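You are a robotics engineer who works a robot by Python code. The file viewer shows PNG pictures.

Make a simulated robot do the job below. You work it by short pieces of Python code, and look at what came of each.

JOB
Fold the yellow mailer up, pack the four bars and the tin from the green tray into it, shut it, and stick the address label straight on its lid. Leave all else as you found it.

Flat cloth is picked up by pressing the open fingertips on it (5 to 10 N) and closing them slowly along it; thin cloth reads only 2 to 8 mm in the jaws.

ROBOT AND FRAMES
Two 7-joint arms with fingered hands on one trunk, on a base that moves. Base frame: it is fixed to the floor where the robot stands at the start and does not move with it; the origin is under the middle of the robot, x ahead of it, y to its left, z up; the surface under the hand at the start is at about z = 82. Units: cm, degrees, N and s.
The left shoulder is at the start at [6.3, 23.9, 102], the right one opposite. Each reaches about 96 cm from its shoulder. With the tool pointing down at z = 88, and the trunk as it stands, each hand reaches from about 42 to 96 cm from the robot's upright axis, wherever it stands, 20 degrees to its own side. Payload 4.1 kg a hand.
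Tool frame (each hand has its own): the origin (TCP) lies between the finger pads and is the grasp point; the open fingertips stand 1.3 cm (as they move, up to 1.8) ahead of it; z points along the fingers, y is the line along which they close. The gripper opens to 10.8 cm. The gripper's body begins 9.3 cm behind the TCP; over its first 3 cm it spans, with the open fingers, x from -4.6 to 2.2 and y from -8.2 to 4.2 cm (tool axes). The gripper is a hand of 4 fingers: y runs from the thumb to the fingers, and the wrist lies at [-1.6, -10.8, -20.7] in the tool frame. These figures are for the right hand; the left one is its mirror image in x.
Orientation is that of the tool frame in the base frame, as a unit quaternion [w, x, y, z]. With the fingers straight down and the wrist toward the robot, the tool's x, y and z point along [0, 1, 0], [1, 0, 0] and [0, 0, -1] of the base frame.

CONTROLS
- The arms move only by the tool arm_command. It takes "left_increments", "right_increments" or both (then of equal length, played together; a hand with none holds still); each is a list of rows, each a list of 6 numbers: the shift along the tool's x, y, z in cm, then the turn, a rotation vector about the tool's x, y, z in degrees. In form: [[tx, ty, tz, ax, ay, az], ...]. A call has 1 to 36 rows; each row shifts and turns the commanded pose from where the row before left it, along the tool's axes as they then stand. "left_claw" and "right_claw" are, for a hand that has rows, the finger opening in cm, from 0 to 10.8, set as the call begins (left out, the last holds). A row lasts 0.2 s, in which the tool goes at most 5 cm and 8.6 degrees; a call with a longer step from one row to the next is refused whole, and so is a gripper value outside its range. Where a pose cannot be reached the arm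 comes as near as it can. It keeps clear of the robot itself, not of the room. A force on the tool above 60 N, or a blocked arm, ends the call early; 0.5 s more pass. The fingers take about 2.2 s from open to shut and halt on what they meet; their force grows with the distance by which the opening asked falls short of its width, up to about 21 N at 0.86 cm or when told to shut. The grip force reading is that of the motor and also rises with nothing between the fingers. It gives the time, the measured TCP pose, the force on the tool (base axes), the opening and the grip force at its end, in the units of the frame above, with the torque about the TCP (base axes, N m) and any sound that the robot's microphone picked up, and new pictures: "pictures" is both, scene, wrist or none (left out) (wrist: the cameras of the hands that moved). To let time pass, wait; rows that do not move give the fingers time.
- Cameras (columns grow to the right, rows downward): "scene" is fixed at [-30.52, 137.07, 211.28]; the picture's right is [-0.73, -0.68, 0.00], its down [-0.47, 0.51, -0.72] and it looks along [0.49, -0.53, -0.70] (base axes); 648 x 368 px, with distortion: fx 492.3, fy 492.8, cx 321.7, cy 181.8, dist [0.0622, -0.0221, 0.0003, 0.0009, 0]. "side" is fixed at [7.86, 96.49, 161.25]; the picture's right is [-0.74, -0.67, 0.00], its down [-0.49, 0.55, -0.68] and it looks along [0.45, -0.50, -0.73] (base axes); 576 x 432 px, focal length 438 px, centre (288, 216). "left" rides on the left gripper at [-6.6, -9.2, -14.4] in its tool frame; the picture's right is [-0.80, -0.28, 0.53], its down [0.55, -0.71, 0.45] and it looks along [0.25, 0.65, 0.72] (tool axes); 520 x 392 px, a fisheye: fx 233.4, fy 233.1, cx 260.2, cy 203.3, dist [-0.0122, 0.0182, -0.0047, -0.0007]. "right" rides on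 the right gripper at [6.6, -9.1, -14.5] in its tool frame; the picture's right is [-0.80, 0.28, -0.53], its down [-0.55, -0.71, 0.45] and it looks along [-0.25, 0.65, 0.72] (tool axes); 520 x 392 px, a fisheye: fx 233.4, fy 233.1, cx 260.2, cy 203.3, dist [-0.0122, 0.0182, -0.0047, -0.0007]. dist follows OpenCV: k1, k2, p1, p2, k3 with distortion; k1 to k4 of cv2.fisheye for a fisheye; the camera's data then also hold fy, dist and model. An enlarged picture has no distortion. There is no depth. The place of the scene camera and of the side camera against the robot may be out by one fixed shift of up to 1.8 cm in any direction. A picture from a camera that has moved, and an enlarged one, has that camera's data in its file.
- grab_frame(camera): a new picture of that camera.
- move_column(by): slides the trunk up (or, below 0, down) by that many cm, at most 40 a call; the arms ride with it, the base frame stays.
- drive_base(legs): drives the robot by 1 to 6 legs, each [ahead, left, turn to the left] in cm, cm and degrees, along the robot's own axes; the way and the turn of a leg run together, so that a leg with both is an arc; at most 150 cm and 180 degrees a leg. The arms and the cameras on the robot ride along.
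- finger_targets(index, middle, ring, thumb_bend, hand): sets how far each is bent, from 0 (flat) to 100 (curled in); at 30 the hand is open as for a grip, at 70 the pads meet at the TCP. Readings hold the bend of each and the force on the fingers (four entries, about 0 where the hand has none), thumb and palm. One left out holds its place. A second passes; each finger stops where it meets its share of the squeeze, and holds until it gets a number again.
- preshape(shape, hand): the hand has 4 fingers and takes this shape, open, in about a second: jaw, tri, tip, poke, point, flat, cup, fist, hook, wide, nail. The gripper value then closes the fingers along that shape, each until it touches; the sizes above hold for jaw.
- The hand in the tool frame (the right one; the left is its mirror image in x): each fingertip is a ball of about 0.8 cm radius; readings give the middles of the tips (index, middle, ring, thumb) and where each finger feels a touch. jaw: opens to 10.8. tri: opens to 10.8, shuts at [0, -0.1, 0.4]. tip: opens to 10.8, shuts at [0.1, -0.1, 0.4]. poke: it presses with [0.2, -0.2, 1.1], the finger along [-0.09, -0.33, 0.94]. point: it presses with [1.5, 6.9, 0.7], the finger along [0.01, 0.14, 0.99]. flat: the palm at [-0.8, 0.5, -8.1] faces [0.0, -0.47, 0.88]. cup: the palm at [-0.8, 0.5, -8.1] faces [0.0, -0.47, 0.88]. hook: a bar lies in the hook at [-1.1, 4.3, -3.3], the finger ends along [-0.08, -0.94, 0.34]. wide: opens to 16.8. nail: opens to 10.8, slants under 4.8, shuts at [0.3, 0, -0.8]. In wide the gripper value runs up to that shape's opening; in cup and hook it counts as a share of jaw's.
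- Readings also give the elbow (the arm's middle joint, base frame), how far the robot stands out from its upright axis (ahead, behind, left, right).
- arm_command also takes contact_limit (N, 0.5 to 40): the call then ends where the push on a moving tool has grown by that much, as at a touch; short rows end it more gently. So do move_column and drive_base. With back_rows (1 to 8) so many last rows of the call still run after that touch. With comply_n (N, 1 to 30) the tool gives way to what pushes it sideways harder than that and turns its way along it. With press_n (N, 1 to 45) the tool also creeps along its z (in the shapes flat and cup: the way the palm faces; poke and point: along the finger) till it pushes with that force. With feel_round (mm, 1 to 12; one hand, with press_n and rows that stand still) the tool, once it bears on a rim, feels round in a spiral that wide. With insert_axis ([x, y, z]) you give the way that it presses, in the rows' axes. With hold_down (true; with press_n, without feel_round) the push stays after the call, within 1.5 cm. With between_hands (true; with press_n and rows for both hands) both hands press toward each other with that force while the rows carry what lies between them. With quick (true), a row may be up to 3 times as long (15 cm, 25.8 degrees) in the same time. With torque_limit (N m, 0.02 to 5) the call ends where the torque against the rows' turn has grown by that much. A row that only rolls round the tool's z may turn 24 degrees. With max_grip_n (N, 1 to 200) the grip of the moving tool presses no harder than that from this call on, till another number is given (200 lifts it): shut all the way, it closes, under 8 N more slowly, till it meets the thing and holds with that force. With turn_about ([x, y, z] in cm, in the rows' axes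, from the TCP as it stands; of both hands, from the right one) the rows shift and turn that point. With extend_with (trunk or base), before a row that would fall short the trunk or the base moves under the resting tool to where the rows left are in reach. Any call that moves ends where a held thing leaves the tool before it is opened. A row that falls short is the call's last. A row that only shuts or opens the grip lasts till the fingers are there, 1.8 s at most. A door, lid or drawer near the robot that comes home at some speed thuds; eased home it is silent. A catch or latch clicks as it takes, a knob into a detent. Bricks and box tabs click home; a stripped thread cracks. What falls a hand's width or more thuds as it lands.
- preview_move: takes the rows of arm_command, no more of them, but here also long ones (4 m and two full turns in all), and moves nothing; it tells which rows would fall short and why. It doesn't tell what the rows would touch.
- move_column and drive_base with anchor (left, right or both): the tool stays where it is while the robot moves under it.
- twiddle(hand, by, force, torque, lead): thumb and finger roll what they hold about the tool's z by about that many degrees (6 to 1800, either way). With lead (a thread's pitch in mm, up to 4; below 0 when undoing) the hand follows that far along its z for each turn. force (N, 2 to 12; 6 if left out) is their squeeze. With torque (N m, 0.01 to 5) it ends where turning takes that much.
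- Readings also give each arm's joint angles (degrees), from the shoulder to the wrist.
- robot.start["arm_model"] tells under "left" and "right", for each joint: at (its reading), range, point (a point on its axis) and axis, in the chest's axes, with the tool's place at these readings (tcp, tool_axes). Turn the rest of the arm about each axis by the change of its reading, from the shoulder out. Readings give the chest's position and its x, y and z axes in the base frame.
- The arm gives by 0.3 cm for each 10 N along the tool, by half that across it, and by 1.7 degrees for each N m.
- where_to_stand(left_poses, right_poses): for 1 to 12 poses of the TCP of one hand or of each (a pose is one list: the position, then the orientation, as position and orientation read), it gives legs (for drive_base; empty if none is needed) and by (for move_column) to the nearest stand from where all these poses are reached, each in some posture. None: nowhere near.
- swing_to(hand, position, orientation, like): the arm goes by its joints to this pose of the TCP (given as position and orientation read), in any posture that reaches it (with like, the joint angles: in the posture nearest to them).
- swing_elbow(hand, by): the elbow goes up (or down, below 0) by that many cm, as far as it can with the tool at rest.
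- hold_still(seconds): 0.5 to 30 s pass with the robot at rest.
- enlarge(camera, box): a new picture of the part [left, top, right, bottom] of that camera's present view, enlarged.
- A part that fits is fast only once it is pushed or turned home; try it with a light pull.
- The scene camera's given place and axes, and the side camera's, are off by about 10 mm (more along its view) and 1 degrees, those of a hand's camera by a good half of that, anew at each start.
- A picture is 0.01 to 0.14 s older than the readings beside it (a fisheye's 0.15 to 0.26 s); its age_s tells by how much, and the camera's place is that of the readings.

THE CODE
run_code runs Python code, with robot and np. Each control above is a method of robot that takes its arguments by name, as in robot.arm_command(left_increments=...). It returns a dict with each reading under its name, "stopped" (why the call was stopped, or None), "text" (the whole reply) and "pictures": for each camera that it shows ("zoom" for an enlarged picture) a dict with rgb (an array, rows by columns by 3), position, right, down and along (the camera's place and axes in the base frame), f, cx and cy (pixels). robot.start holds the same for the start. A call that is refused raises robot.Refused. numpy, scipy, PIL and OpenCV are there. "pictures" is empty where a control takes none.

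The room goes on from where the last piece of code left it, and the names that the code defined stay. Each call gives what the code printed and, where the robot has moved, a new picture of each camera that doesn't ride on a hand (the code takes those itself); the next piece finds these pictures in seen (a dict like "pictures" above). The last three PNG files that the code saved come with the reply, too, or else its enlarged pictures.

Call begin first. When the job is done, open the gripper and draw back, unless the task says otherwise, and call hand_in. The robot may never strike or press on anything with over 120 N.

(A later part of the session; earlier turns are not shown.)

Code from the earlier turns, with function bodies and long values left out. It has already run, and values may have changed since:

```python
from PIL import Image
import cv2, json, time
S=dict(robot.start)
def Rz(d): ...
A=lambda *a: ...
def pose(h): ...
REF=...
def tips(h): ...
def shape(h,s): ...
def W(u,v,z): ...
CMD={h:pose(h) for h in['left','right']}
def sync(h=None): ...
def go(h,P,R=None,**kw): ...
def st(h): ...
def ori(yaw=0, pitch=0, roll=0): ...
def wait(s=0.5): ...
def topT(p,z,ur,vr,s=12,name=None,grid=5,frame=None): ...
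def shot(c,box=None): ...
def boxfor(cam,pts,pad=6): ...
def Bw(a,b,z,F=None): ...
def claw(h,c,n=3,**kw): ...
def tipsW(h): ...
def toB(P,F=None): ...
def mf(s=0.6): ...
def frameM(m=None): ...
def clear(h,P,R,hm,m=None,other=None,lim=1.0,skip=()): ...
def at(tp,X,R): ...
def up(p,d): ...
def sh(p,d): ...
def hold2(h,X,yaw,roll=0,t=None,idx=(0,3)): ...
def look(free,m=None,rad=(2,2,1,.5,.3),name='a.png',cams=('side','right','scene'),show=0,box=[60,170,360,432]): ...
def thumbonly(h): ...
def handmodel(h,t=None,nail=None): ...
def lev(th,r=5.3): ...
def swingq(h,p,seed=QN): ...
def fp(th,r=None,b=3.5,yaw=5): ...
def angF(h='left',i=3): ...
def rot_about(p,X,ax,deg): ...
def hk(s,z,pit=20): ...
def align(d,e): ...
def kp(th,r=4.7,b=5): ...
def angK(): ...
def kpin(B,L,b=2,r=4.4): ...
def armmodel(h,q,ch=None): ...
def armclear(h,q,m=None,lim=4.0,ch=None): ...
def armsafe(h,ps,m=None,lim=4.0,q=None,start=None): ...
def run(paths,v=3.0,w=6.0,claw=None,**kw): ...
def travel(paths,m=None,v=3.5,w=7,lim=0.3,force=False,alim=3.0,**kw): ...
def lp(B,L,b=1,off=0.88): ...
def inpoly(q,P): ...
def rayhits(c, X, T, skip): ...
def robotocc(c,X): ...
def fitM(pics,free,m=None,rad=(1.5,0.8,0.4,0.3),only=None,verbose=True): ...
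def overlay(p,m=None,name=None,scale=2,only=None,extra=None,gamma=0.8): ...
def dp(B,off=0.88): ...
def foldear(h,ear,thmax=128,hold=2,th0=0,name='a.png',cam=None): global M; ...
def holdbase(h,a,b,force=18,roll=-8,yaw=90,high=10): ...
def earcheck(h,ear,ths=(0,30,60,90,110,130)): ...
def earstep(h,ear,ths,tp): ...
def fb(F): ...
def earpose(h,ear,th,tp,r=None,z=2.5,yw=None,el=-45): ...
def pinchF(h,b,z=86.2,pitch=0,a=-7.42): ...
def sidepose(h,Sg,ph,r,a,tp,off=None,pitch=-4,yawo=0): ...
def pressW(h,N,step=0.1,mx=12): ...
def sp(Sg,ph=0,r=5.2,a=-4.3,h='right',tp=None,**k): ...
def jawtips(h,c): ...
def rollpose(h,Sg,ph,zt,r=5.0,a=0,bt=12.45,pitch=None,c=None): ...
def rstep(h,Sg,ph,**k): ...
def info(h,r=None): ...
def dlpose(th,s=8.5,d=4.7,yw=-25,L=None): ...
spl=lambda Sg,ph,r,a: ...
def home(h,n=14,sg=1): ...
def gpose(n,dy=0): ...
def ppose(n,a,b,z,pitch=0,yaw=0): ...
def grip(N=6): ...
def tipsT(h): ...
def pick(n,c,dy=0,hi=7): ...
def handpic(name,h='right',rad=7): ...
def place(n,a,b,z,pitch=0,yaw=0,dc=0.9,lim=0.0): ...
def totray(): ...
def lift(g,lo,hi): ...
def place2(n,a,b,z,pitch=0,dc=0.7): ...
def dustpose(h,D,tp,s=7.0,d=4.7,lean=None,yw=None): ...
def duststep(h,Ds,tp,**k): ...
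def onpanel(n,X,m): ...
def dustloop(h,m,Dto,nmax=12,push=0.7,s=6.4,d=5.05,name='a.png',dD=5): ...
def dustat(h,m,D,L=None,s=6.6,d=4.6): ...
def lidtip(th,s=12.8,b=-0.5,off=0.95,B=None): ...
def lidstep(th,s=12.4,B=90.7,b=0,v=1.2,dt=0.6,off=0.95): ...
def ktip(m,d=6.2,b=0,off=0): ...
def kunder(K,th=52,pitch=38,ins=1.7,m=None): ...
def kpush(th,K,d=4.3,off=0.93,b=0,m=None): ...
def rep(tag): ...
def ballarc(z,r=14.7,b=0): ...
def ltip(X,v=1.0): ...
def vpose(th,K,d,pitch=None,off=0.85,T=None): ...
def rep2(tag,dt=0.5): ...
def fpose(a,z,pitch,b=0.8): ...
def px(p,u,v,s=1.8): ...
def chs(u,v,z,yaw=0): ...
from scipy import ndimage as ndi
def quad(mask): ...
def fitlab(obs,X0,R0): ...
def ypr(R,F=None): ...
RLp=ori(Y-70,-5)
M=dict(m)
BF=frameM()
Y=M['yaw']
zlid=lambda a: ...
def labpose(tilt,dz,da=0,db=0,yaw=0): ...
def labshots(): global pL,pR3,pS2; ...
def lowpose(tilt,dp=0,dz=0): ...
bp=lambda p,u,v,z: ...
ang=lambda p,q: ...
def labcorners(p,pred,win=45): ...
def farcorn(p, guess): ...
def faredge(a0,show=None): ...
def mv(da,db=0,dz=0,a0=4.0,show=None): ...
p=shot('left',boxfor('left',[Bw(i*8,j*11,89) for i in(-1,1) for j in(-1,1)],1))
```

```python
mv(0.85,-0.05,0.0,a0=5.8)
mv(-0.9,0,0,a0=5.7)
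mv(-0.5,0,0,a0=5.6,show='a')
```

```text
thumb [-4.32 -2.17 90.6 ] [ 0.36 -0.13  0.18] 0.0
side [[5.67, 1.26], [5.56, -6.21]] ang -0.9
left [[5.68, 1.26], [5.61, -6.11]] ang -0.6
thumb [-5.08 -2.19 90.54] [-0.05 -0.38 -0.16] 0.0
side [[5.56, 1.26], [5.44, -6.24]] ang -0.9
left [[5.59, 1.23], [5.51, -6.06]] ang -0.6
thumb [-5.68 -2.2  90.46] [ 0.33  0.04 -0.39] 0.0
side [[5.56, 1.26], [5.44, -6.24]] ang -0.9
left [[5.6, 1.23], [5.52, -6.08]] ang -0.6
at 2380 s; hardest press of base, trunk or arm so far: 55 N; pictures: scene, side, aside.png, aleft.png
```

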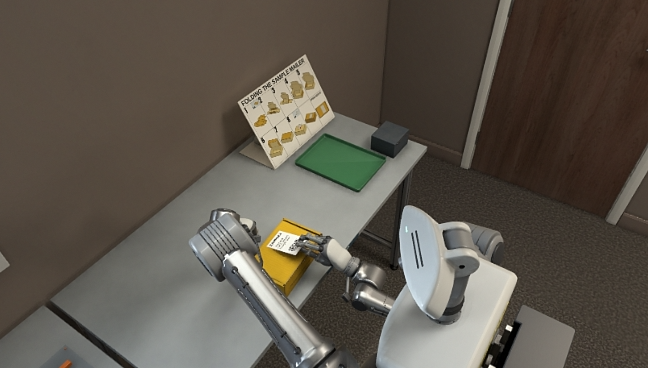

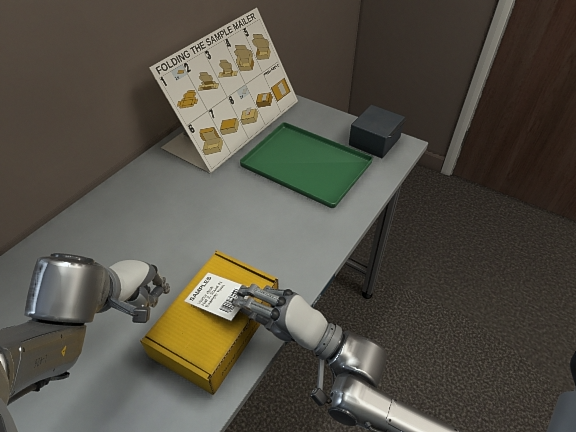

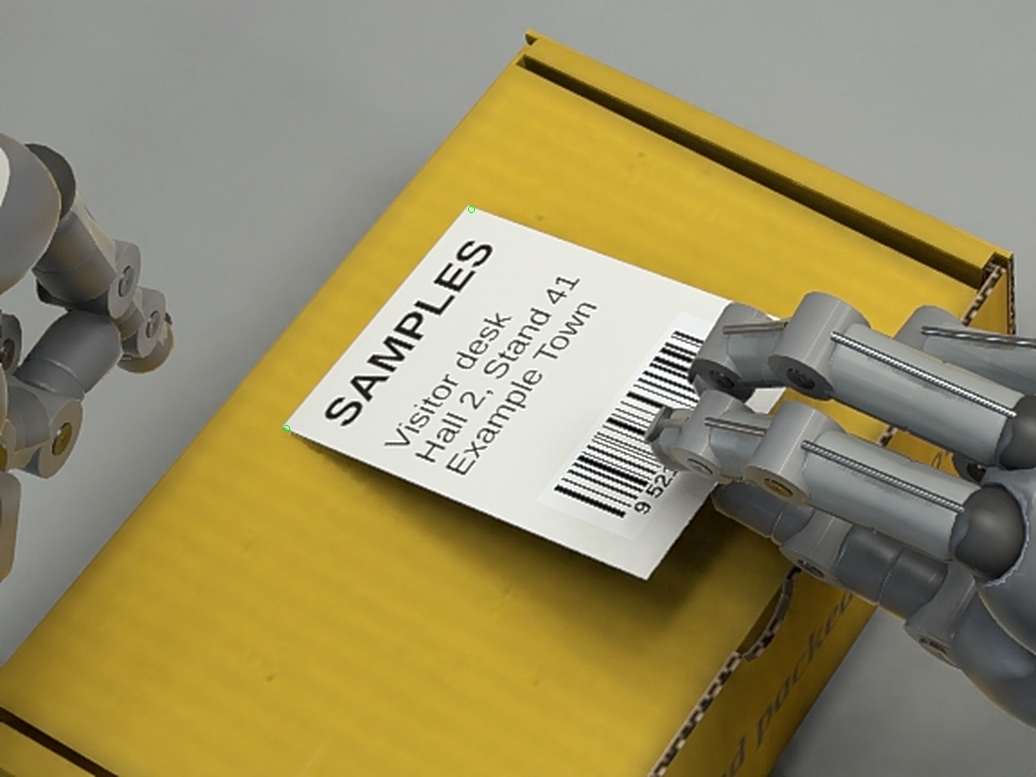

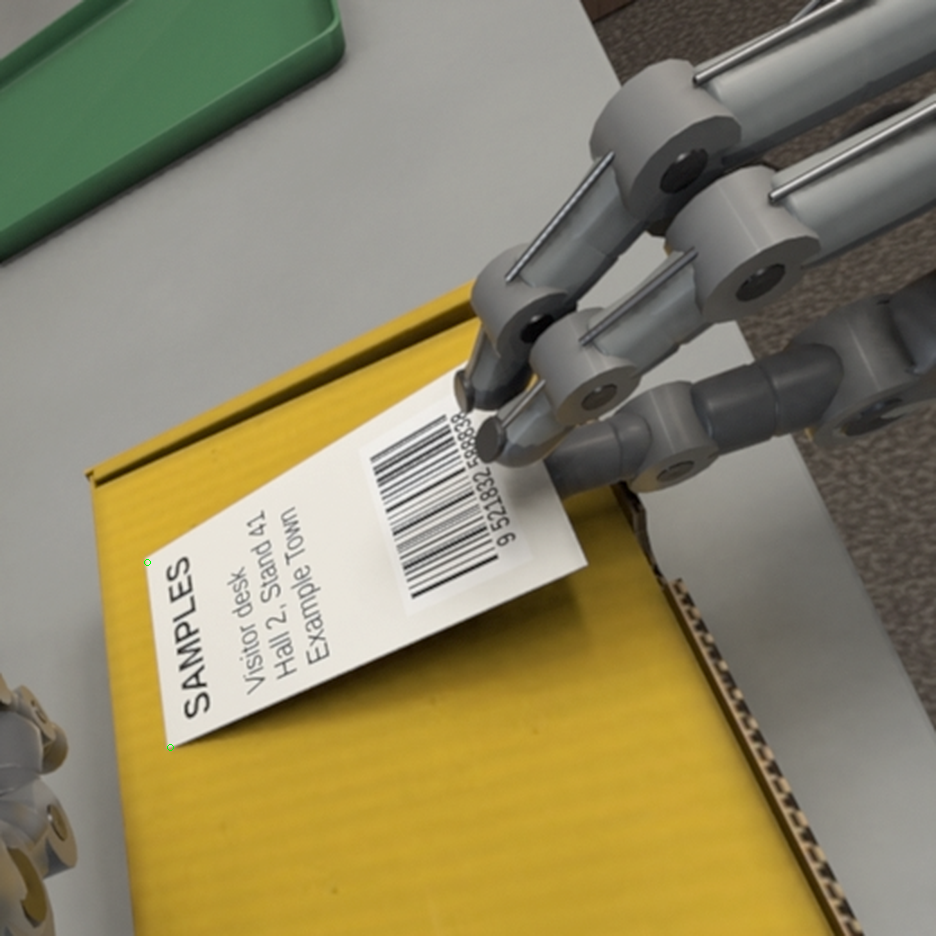

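```python
r=go('right',CMD['right'][0]+Bw(-1.6,0,0)-Bw(0,0,0),v=0.25); print([l for l in r['text'].split('\n') if 'heard' in l])
go('right',CMD['right'][0]+Bw(-3,0,1.5)-Bw(0,0,0),v=1.0); wait(0.5)
def labtop(names=('a.png','b.png')):
    out=[]
    for cam,n in zip(('side','left'),names):
        p=shot(cam,boxfor(cam,[Bw(i*8.5,j*12.5,89) for i in(-1,1) for j in(-1,1)],1)); 
        im=topT(p,89.1,(-9,9),(-13,13),32,n,2,frame=(BF[0],BF[1])).astype(float); out.append(p)
        w=((im[...,2]>110)&(im.min(2)>0.72*im.max(2))&(im.max(2)>140)).astype('uint8'); w[:70]=0; w[-70:]=0; w[:,:200]=0; w[:,-130:]=0
        lab,n_=ndi.label(w); k=np.argmax(ndi.sum(w,lab,range(1,n_+1)))+1; yy,xx=np.nonzero(ndi.binary_fill_holes(lab==k))
        (cx,cy),(w_,h_),an=cv2.minAreaRect(np.c_[xx,yy].astype('float32')); an=(an+45)%90-45
        print(cam,'centre a,b',round(9-cy/32,2),round(13-cx/32,2),'size',round(w_/32,2),round(h_/32,2),'yaw',round(-an,2))
    return out
pq=labtop(); overlay(pq[0],M,'c.png',1.8,only=[]);
```

```text
[]
side centre a,b 0.56 -2.38 size 7.62 11.61 yaw -1.71
left centre a,b 0.61 -2.44 size 7.6 11.5 yaw -2.15
at 2383 s; hardest press of base, trunk or arm so far: 55 N; pictures: scene, side, a.png, b.png, c.png
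```

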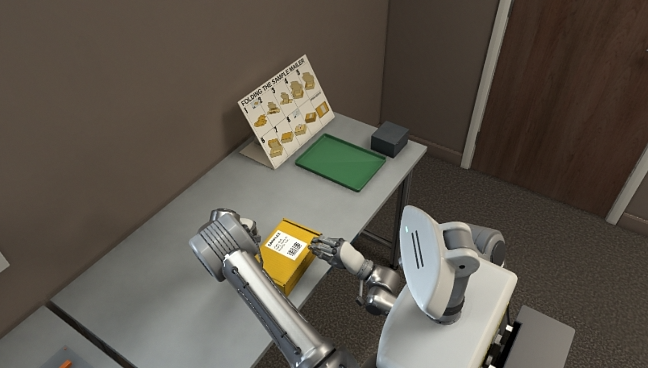

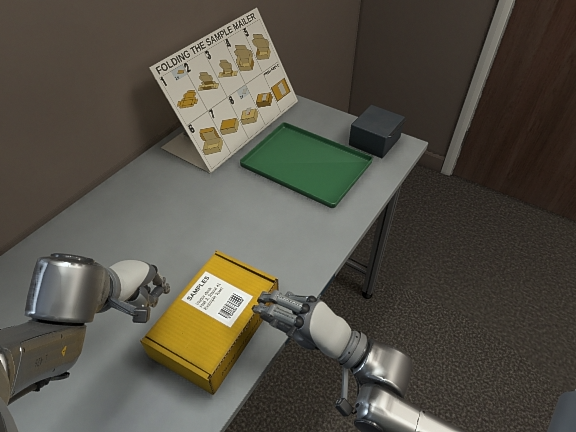

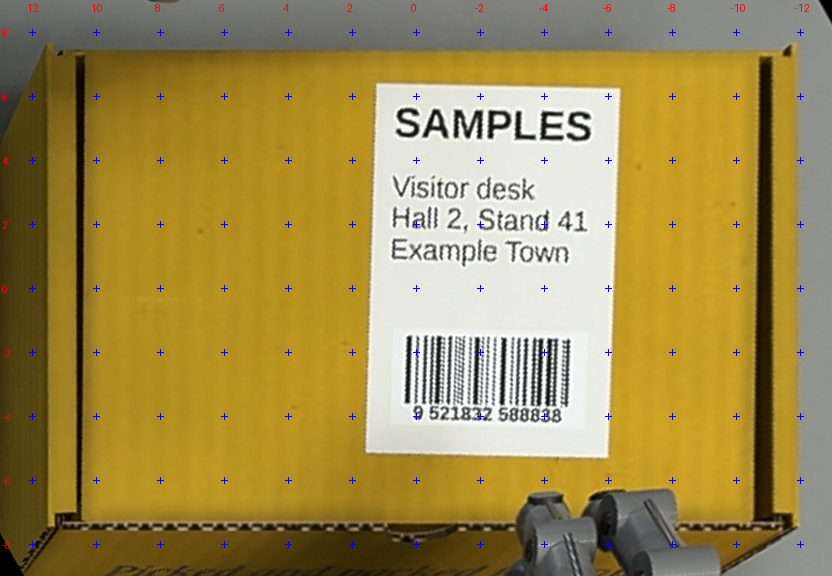

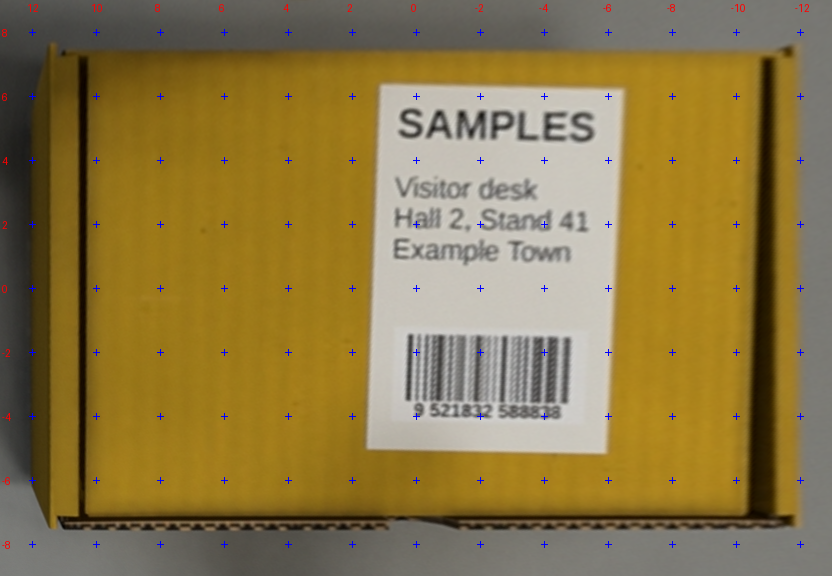

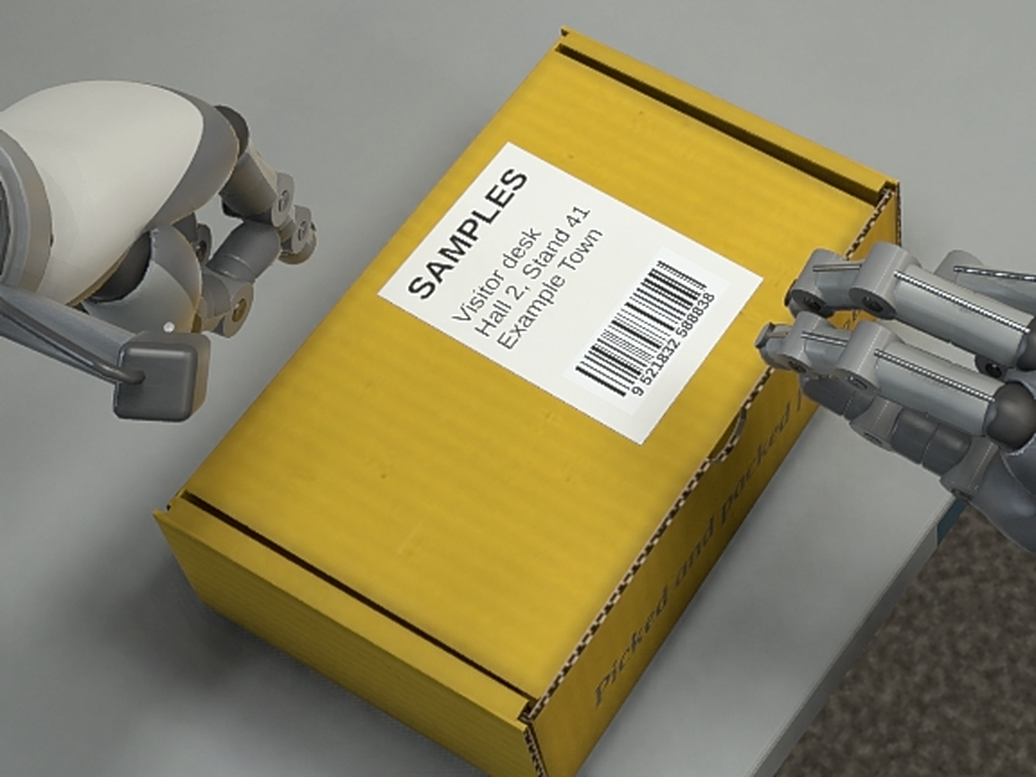

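```python
r=travel({'right':[(Bw(-11,-8,97),ori(Y,70)),(Bw(-10,-24,101),ori(0,65))]},M,v=2.5)
def tipgo(a,b,z,v=1.5):
    for _ in range(2): run({'left':[at(tips('left')[0],Bw(a,b,z),RLp)]},v=v)
def dab(a,b,N=7,n=16):
    tipgo(a,b,zlid(a)+2.2,2.0); tipgo(a,b,zlid(a)+1.0,0.6)
    r=run({'left':[CMD['left']]*n},press_n=N); f=mf(1.0)['left']
    print((a,b),f,S['left_finger forces'][0],np.round(toB(tipsW('left')[0]),2).tolist(),[l for l in r['text'].split('\n') if 'heard' in l],r['stopped'])
    sync('left'); run({'left':[up(CMD['left'],1.8)]},v=0.8)
dab(0.55,-2.4,7)
tipgo(7.5,4,95,2.5)
pq=labtop()
```

```text
(0.55, -2.4) [-0.42 -0.92  7.48] 7.3 [0.58, -2.46, 89.4] [] None
side centre a,b 0.58 -2.42 size 7.62 11.61 yaw -1.66
left centre a,b 0.75 -2.34 size 7.55 11.44 yaw -2.29
at 2396 s; hardest press of base, trunk or arm so far: 55 N; pictures: scene, side, a.png, b.png
```

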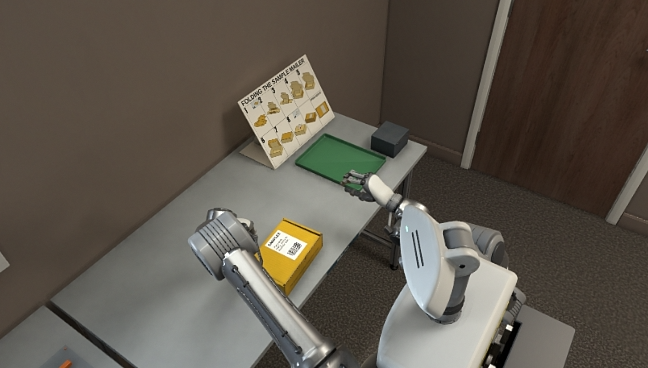

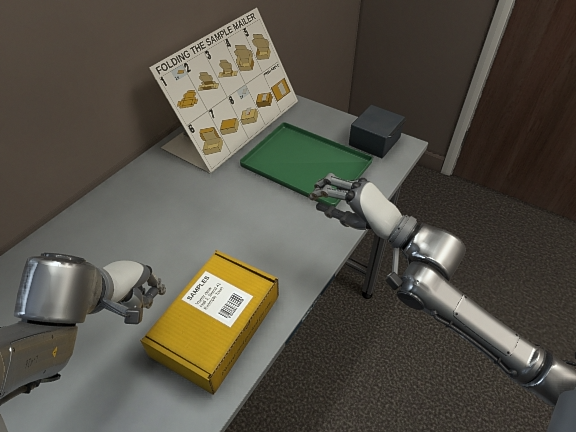

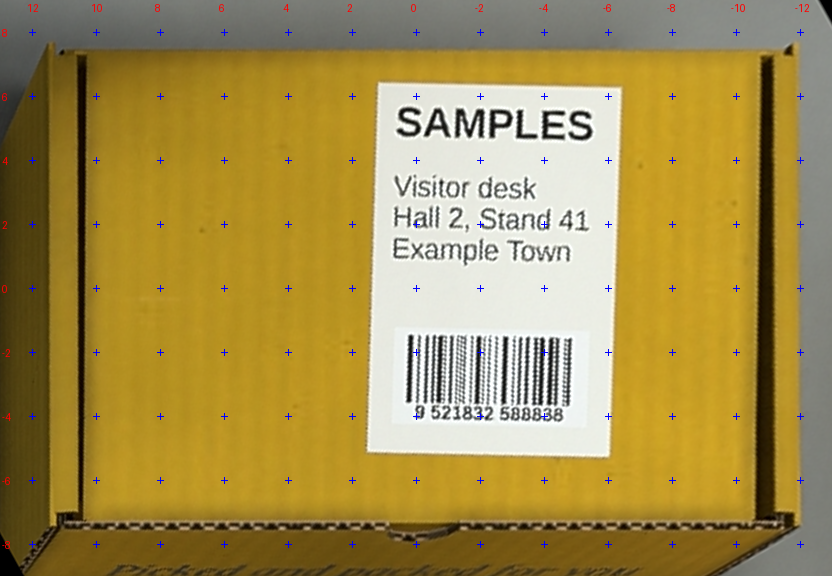

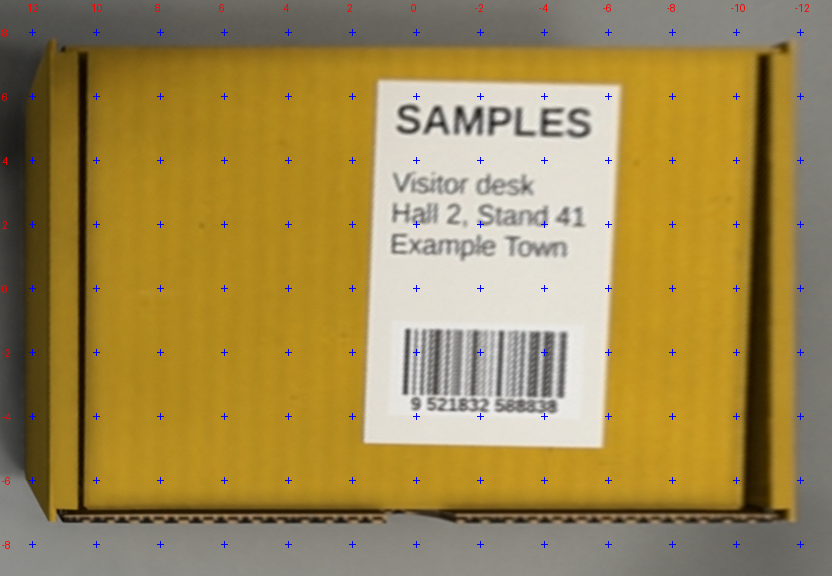

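```python
LCn=A(0.57,-2.4,0); Rl=Rz(-1.6)
for x,y in[(4.6,2.7),(4.6,0),(4.6,-2.7),(0,-2.7),(-4.6,-2.7),(-4.6,0),(-4.6,2.7),(0,2.7)]:
    c=LCn+Rl@A(x,y,0); dab(round(c[0],2),round(c[1],2),6.5,n=14)
tipgo(7.5,4,95,2.5)
pq=labtop()
```

```text
(np.float64(5.24), np.float64(0.17)) [ 0.07 -0.7   5.93] 5.5 [5.51, -0.05, 89.62] [] None
(np.float64(5.17), np.float64(-2.53)) [-1.22  0.17  7.43] 7.9 [5.35, -2.47, 89.6] [] None
(np.float64(5.09), np.float64(-5.23)) [-0.01 -0.5   5.65] 5.7 [5.1, -5.0, 89.44] [] None
(np.float64(0.49), np.float64(-5.1)) [ 0.1  -1.22  5.56] 5.8 [0.43, -5.21, 89.41] [] None
(np.float64(-4.1), np.float64(-4.97)) [-1.02  0.53  6.08] 6.4 [-4.15, -5.32, 89.36] [] None
(np.float64(-4.03), np.float64(-2.27)) [-0.62  1.45  5.24] 5.6 [-4.27, -2.19, 89.37] [] None
(np.float64(-3.95), np.float64(0.43)) [-0.1  -0.14  6.58] 6.8 [-3.94, 0.44, 89.32] [] None
(np.float64(0.65), np.float64(0.3)) [ 0.25 -0.84  7.46] 7.3 [0.84, -0.03, 89.35] [] None
side centre a,b 0.7 -2.61 size 7.62 11.61 yaw -1.51
left centre a,b 0.72 -2.6 size 7.61 11.53 yaw -2.09
at 2461 s; hardest press of base, trunk or arm so far: 55 N; pictures: scene, side, a.png, b.png
```

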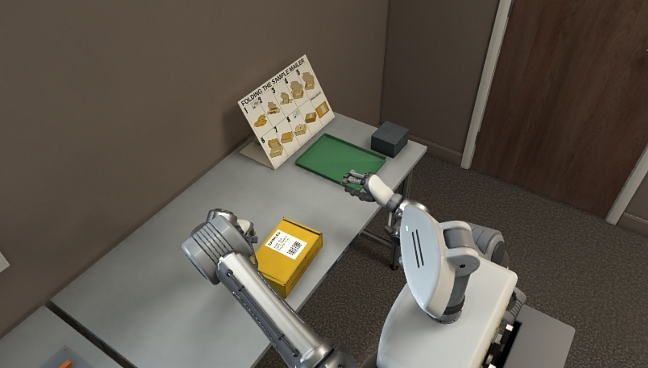

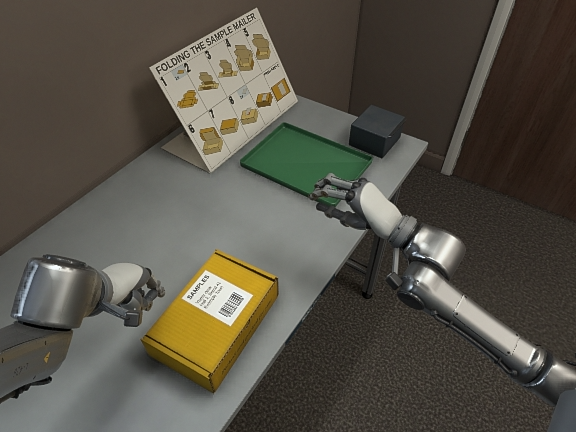

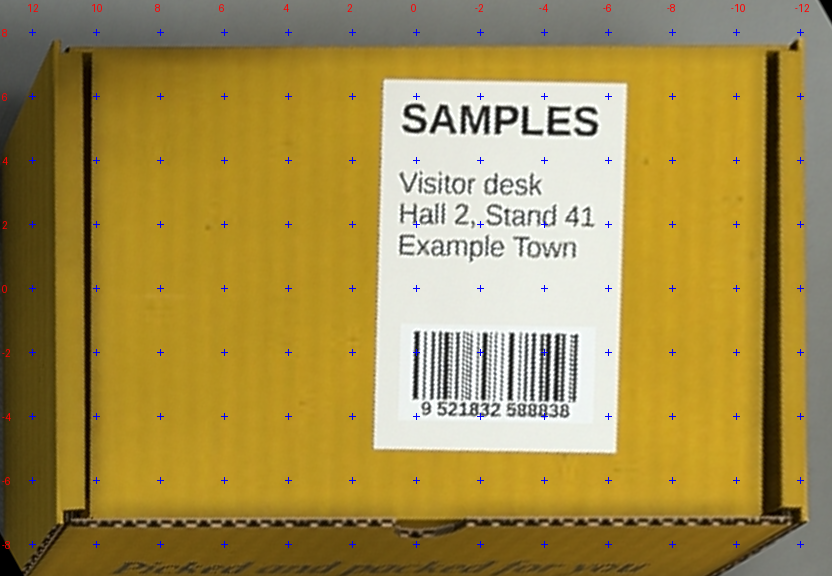

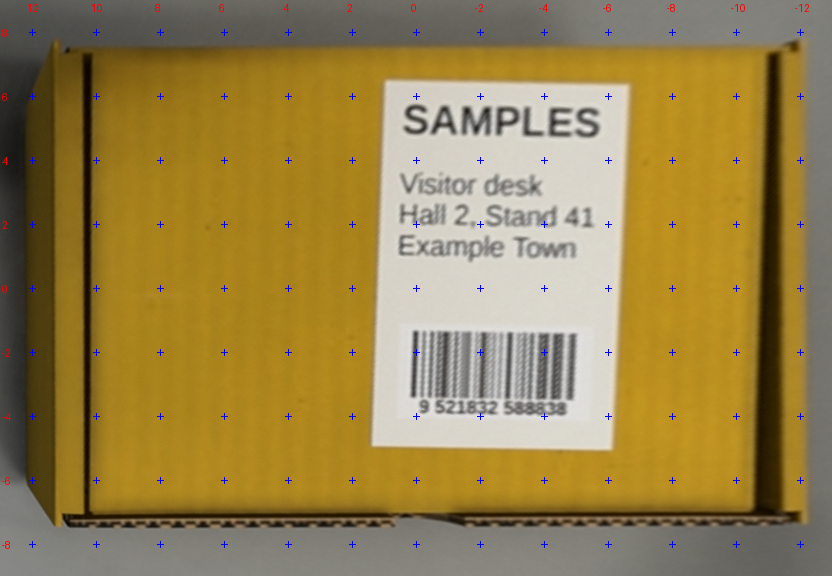

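```python
m,pp=look(['u','v','yaw','L'],M,name=None,cams=('side','left','scene'),rad=(.7,.5,.3,.3)); M=dict(m); BF=frameM(); Y=M['yaw']
labtop((None,None))
tipgo(0.8,-2.6,zlid(0)+2.2,2); tipgo(0.8,-2.6,zlid(0)+1.0,0.6)
run({'left':[CMD['left']]*14},press_n=2.0); sync('left')
x0=toB(tipsW('left')[0])
r=run({'left':[sh(CMD['left'],Bw(-1.4,1.0,0)-Bw(0,0,0))]},v=0.15,press_n=2.0); f=mf(0.5)['left']; print(f,np.round(toB(tipsW('left')[0])-x0,2))
sync('left'); run({'left':[up(CMD['left'],2)]},v=0.8); tipgo(7.5,4,95,2.5)
m,pp=look(['u','v','yaw','L'],M,name='c.png',cams=('side','left','scene'),rad=(1,.7,.5,.3,.3)); M=dict(m); BF=frameM(); Y=M['yaw']
pq=labtop()
```

```text
{'u': 13.6, 'v': 2.8, 'yaw': 4.9, 'L': 90.7} n 1182 med 0.042
side centre a,b 0.55 -2.3 size 7.61 11.63 yaw -1.81
left centre a,b 0.57 -2.3 size 7.61 11.55 yaw -2.35
[ 0.39 -0.63  2.8 ] [-1.56  0.94 -0.03]
{'u': 13.6, 'v': 2.8, 'yaw': 4.9, 'L': 90.7} n 1168 med 0.04
side centre a,b 0.55 -2.31 size 7.62 11.62 yaw -1.7
left centre a,b 0.62 -2.15 size 7.49 11.36 yaw -2.29
at 2474 s; hardest press of base, trunk or arm so far: 55 N; pictures: scene, side, c.png, a.png, b.png
```

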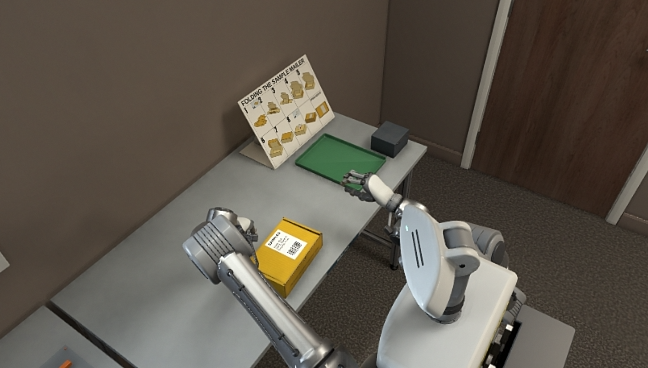

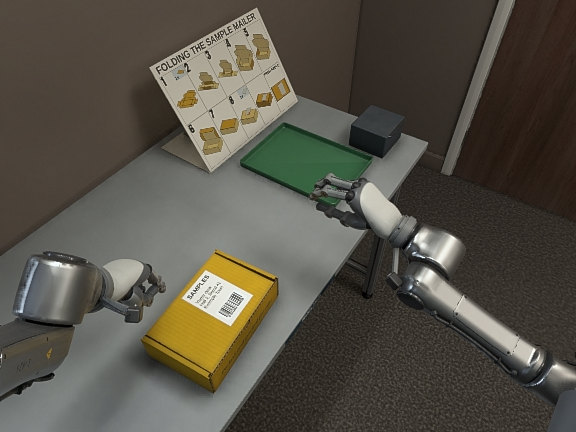

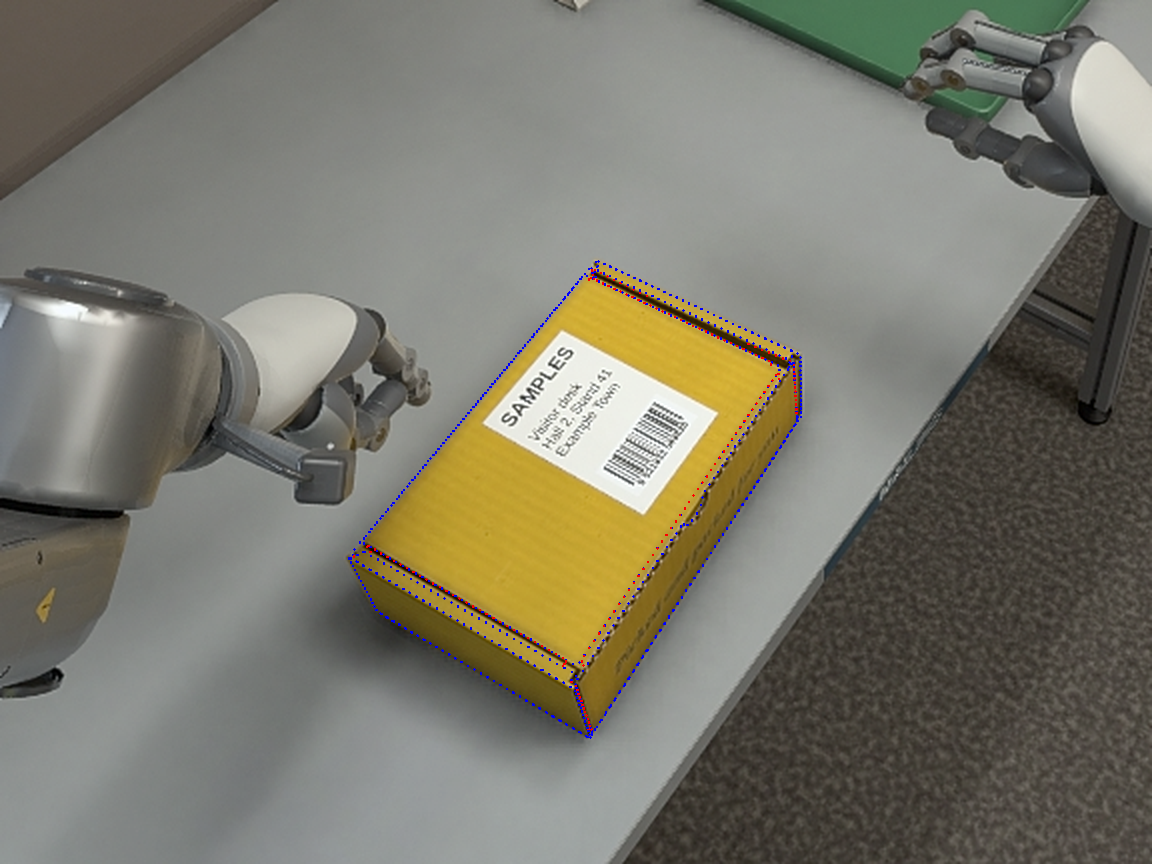

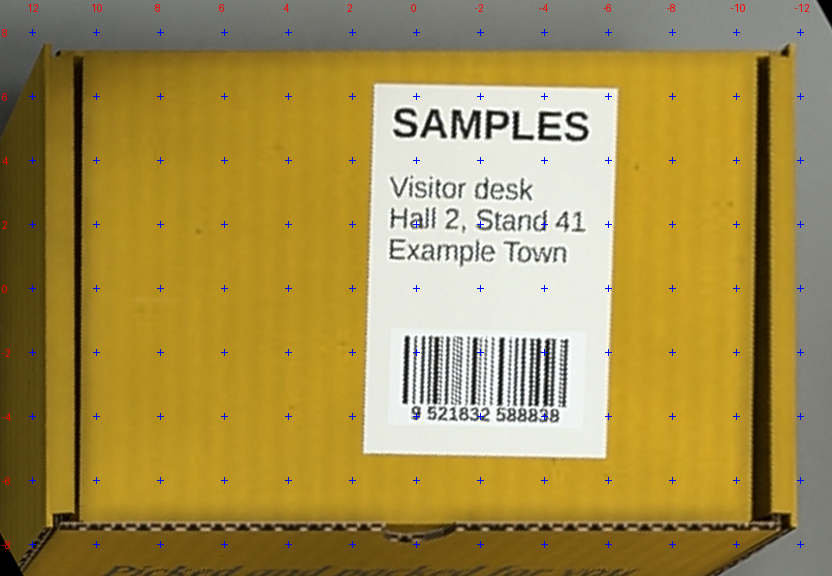

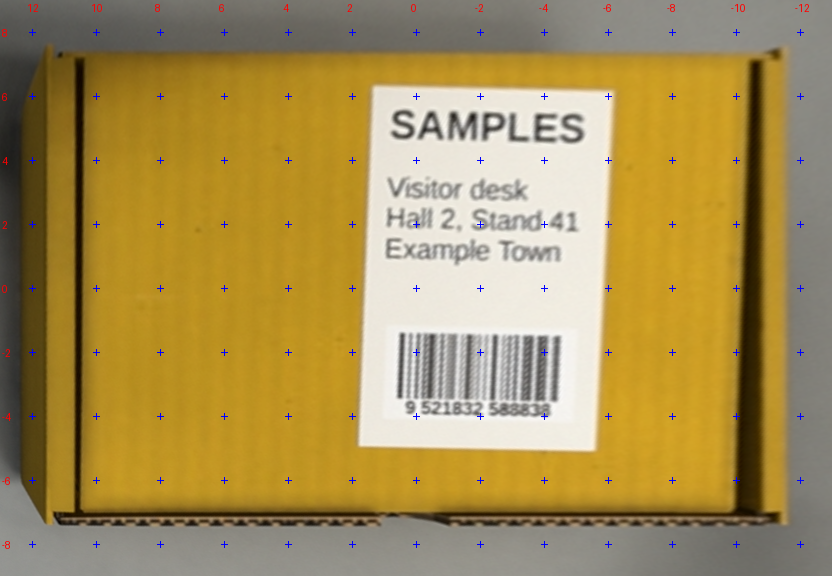

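```python
LCn=A(0.55,-2.3,0)
for y,sg in[(2.4,1),(0,-1),(-2.4,1)]:
    c=LCn+Rl@A(4.5*sg,y,0); d=Rl@A(-9*sg,0,0)
    tipgo(c[0],c[1],zlid(c[0])+2.2,2); tipgo(c[0],c[1],zlid(c[0])+1.0,0.6)
    run({'left':[CMD['left']]*12},press_n=5.0); sync('left')
    r=run({'left':[sh(CMD['left'],Bw(d[0],d[1],0)-Bw(0,0,0))]},v=0.3,press_n=5.0); f=mf(0.5)['left']; print(f,np.round(toB(tipsW('left')[0]),2),r['stopped'],[l for l in r['text'].split('\n') if 'heard' in l])
    sync('left'); run({'left':[up(CMD['left'],2)]},v=0.8)
    m,pp=look(['u','v','yaw'],M,name=None,cams=('side','left'),rad=(1,.7,.5,.3,.3)); M=dict(m); BF=frameM(); Y=M['yaw']
dab(0.55,-2.3,11,n=18)
tipgo(7.5,4,95,2.5)
m,pp=look(['u','v','yaw','L'],M,name='c.png',cams=('side','left','scene'),rad=(1,.7,.5,.3,.3)); M=dict(m); BF=frameM(); Y=M['yaw']
pq=labtop()
```

```text
[0.34 0.06 3.29] [-3.72 -0.13 89.43] None []
{'u': 12.1, 'v': 3.1, 'yaw': 5.1} n 785 med 0.066
[ 2.45 -1.03  6.05] [ 4.84 -2.31 89.41] None []
{'u': 12.2, 'v': 3.1, 'yaw': 10.5} n 209 med 0.117
[0.18 0.08 3.98] [-4.6  -4.6  88.94] None []
{'u': 15.1, 'v': 3.0, 'yaw': 0.1} n 568 med 0.059
(0.55, -2.3) [-1.04  1.83  9.1 ] 8.9 [0.52, -2.6, 89.29] [] None
{'u': 15.0, 'v': 3.0, 'yaw': 0.3, 'L': 91.2} n 1144 med 0.039
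side centre a,b 0.54 -2.28 size 7.61 11.62 yaw -1.66
left centre a,b 0.59 -2.2 size 7.54 11.43 yaw -2.29
at 2525 s; hardest press of base, trunk or arm so far: 55 N; pictures: scene, side, c.png, a.png, b.png
```

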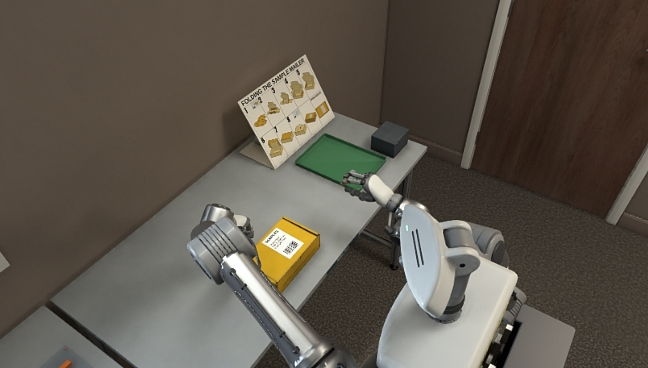

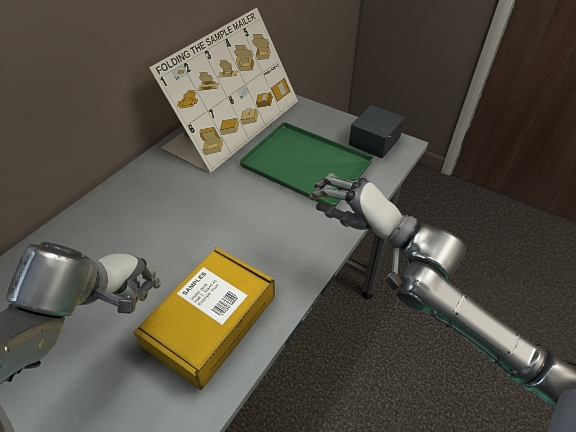

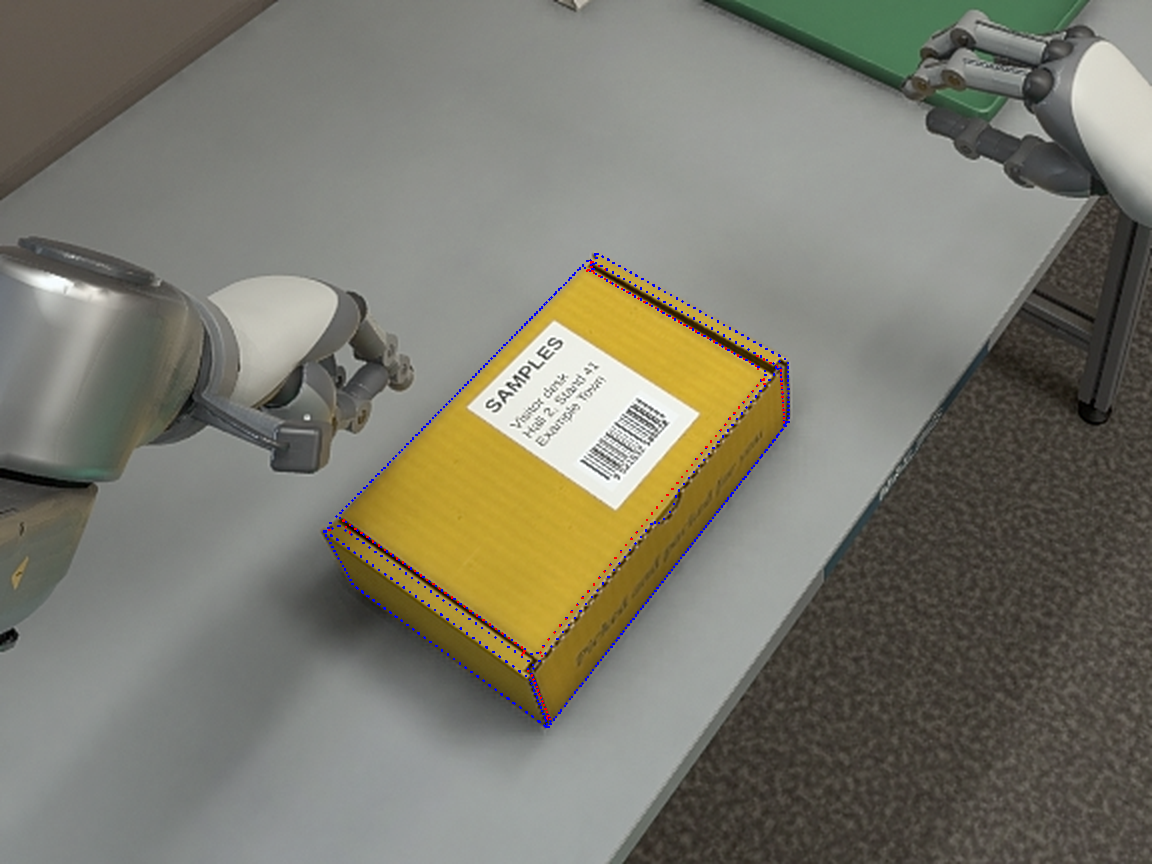

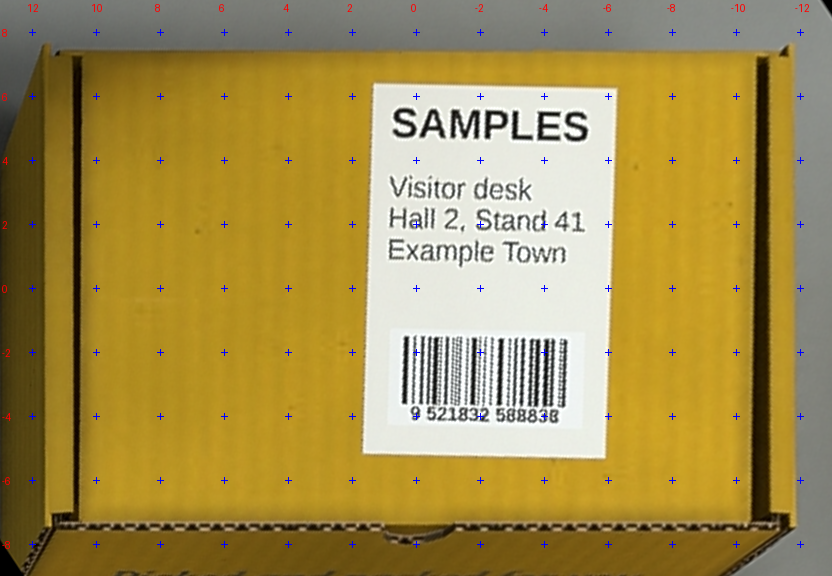

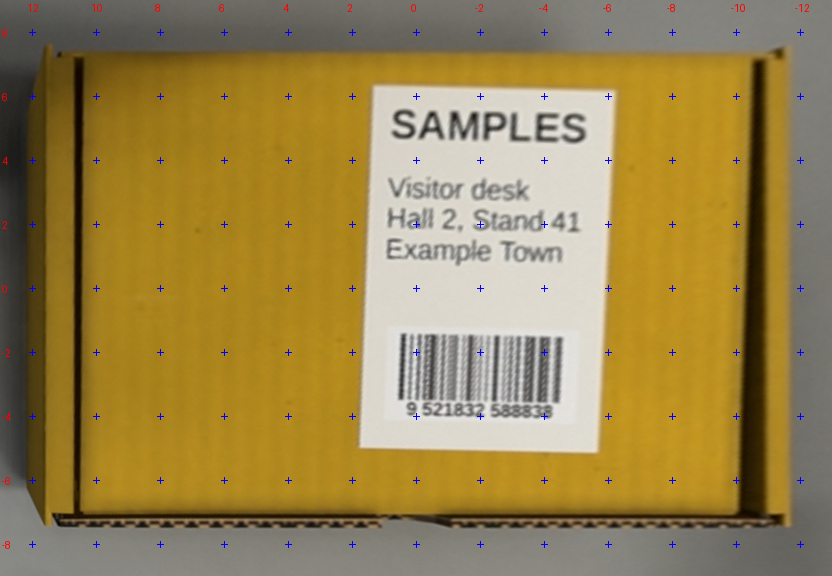

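```python
travel({'left':[at(tips('left')[0],Bw(4,12,103),RLp),(Bw(-6,36,108),ori(Y-35,15))]},M,v=3)
shape('left','jaw'); claw('left',10.8,n=8,max_grip_n=200)
travel({'right':[(W(2,-27,108),ori(0,65))]},M,v=3)
shape('right','jaw'); claw('right',10.8,n=8,max_grip_n=200)
wait(30)
m,pp=look(['u','v','yaw','L','F','B','SL','SR'],M,name=None,cams=('side','left','scene'),rad=(.7,.5,.3,.3))
ims=[]
for a,b in[(-6.5,10.5),(-6.5,-10.5),(6.5,10.5),(6.5,-10.5)]:
    p=shot('side',boxfor('side',[Bw(a,b,88)+A(i,j,k)*2.6 for i in(-1,1) for j in(-1,1) for k in(-.6,.6)],1)); ims.append(np.asarray(p['rgb']).astype('uint8'))
Image.fromarray(np.vstack([np.hstack(ims[:2]),np.hstack(ims[2:])])).save('a.png')
now=shot('side'); A0=np.asarray(REF['side']['rgb']).astype('uint8'); A1=np.asarray(now['rgb']).astype('uint8')
Image.fromarray(np.hstack([A0,A1])).resize((1728,648),Image.LANCZOS).save('b.png')
now=shot('scene'); A0=np.asarray(REF['scene']['rgb']).astype('uint8'); A1=np.asarray(now['rgb']).astype('uint8')
Image.fromarray(np.hstack([A0,A1])).save('c.png')
for h in['left','right']: st(h); print(S[h+'_opening'])
```

```text
{'u': 14.9, 'v': 3.1, 'yaw': 0.4, 'L': 91.6, 'F': 91.1, 'B': 89.2, 'SL': 89.4, 'SR': 87.0} n 1536 med 0.041
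left uvz [  8.81  38.97 108.32] err [ 0.02 -0.04  0.32] F [-0.1 -0.4  0.3] ff [0.0, 0.0, 0.1, 0.0, 0.0, 0.0] q [111, 76, -130, 133, 9, -26, 102]
10.55
right uvz [  1.77 -26.97 108.08] err [-0.23  0.03  0.08] F [ 0.2  0.4 -1.4] ff [0.0, 0.0, 0.0, 0.0, 0.0, 0.1] q [-22, 34, 20, 131, 22, -11, 20]
10.55
at 2565 s; hardest press of base, trunk or arm so far: 55 N; pictures: scene, side, a.png, b.png, c.png
```

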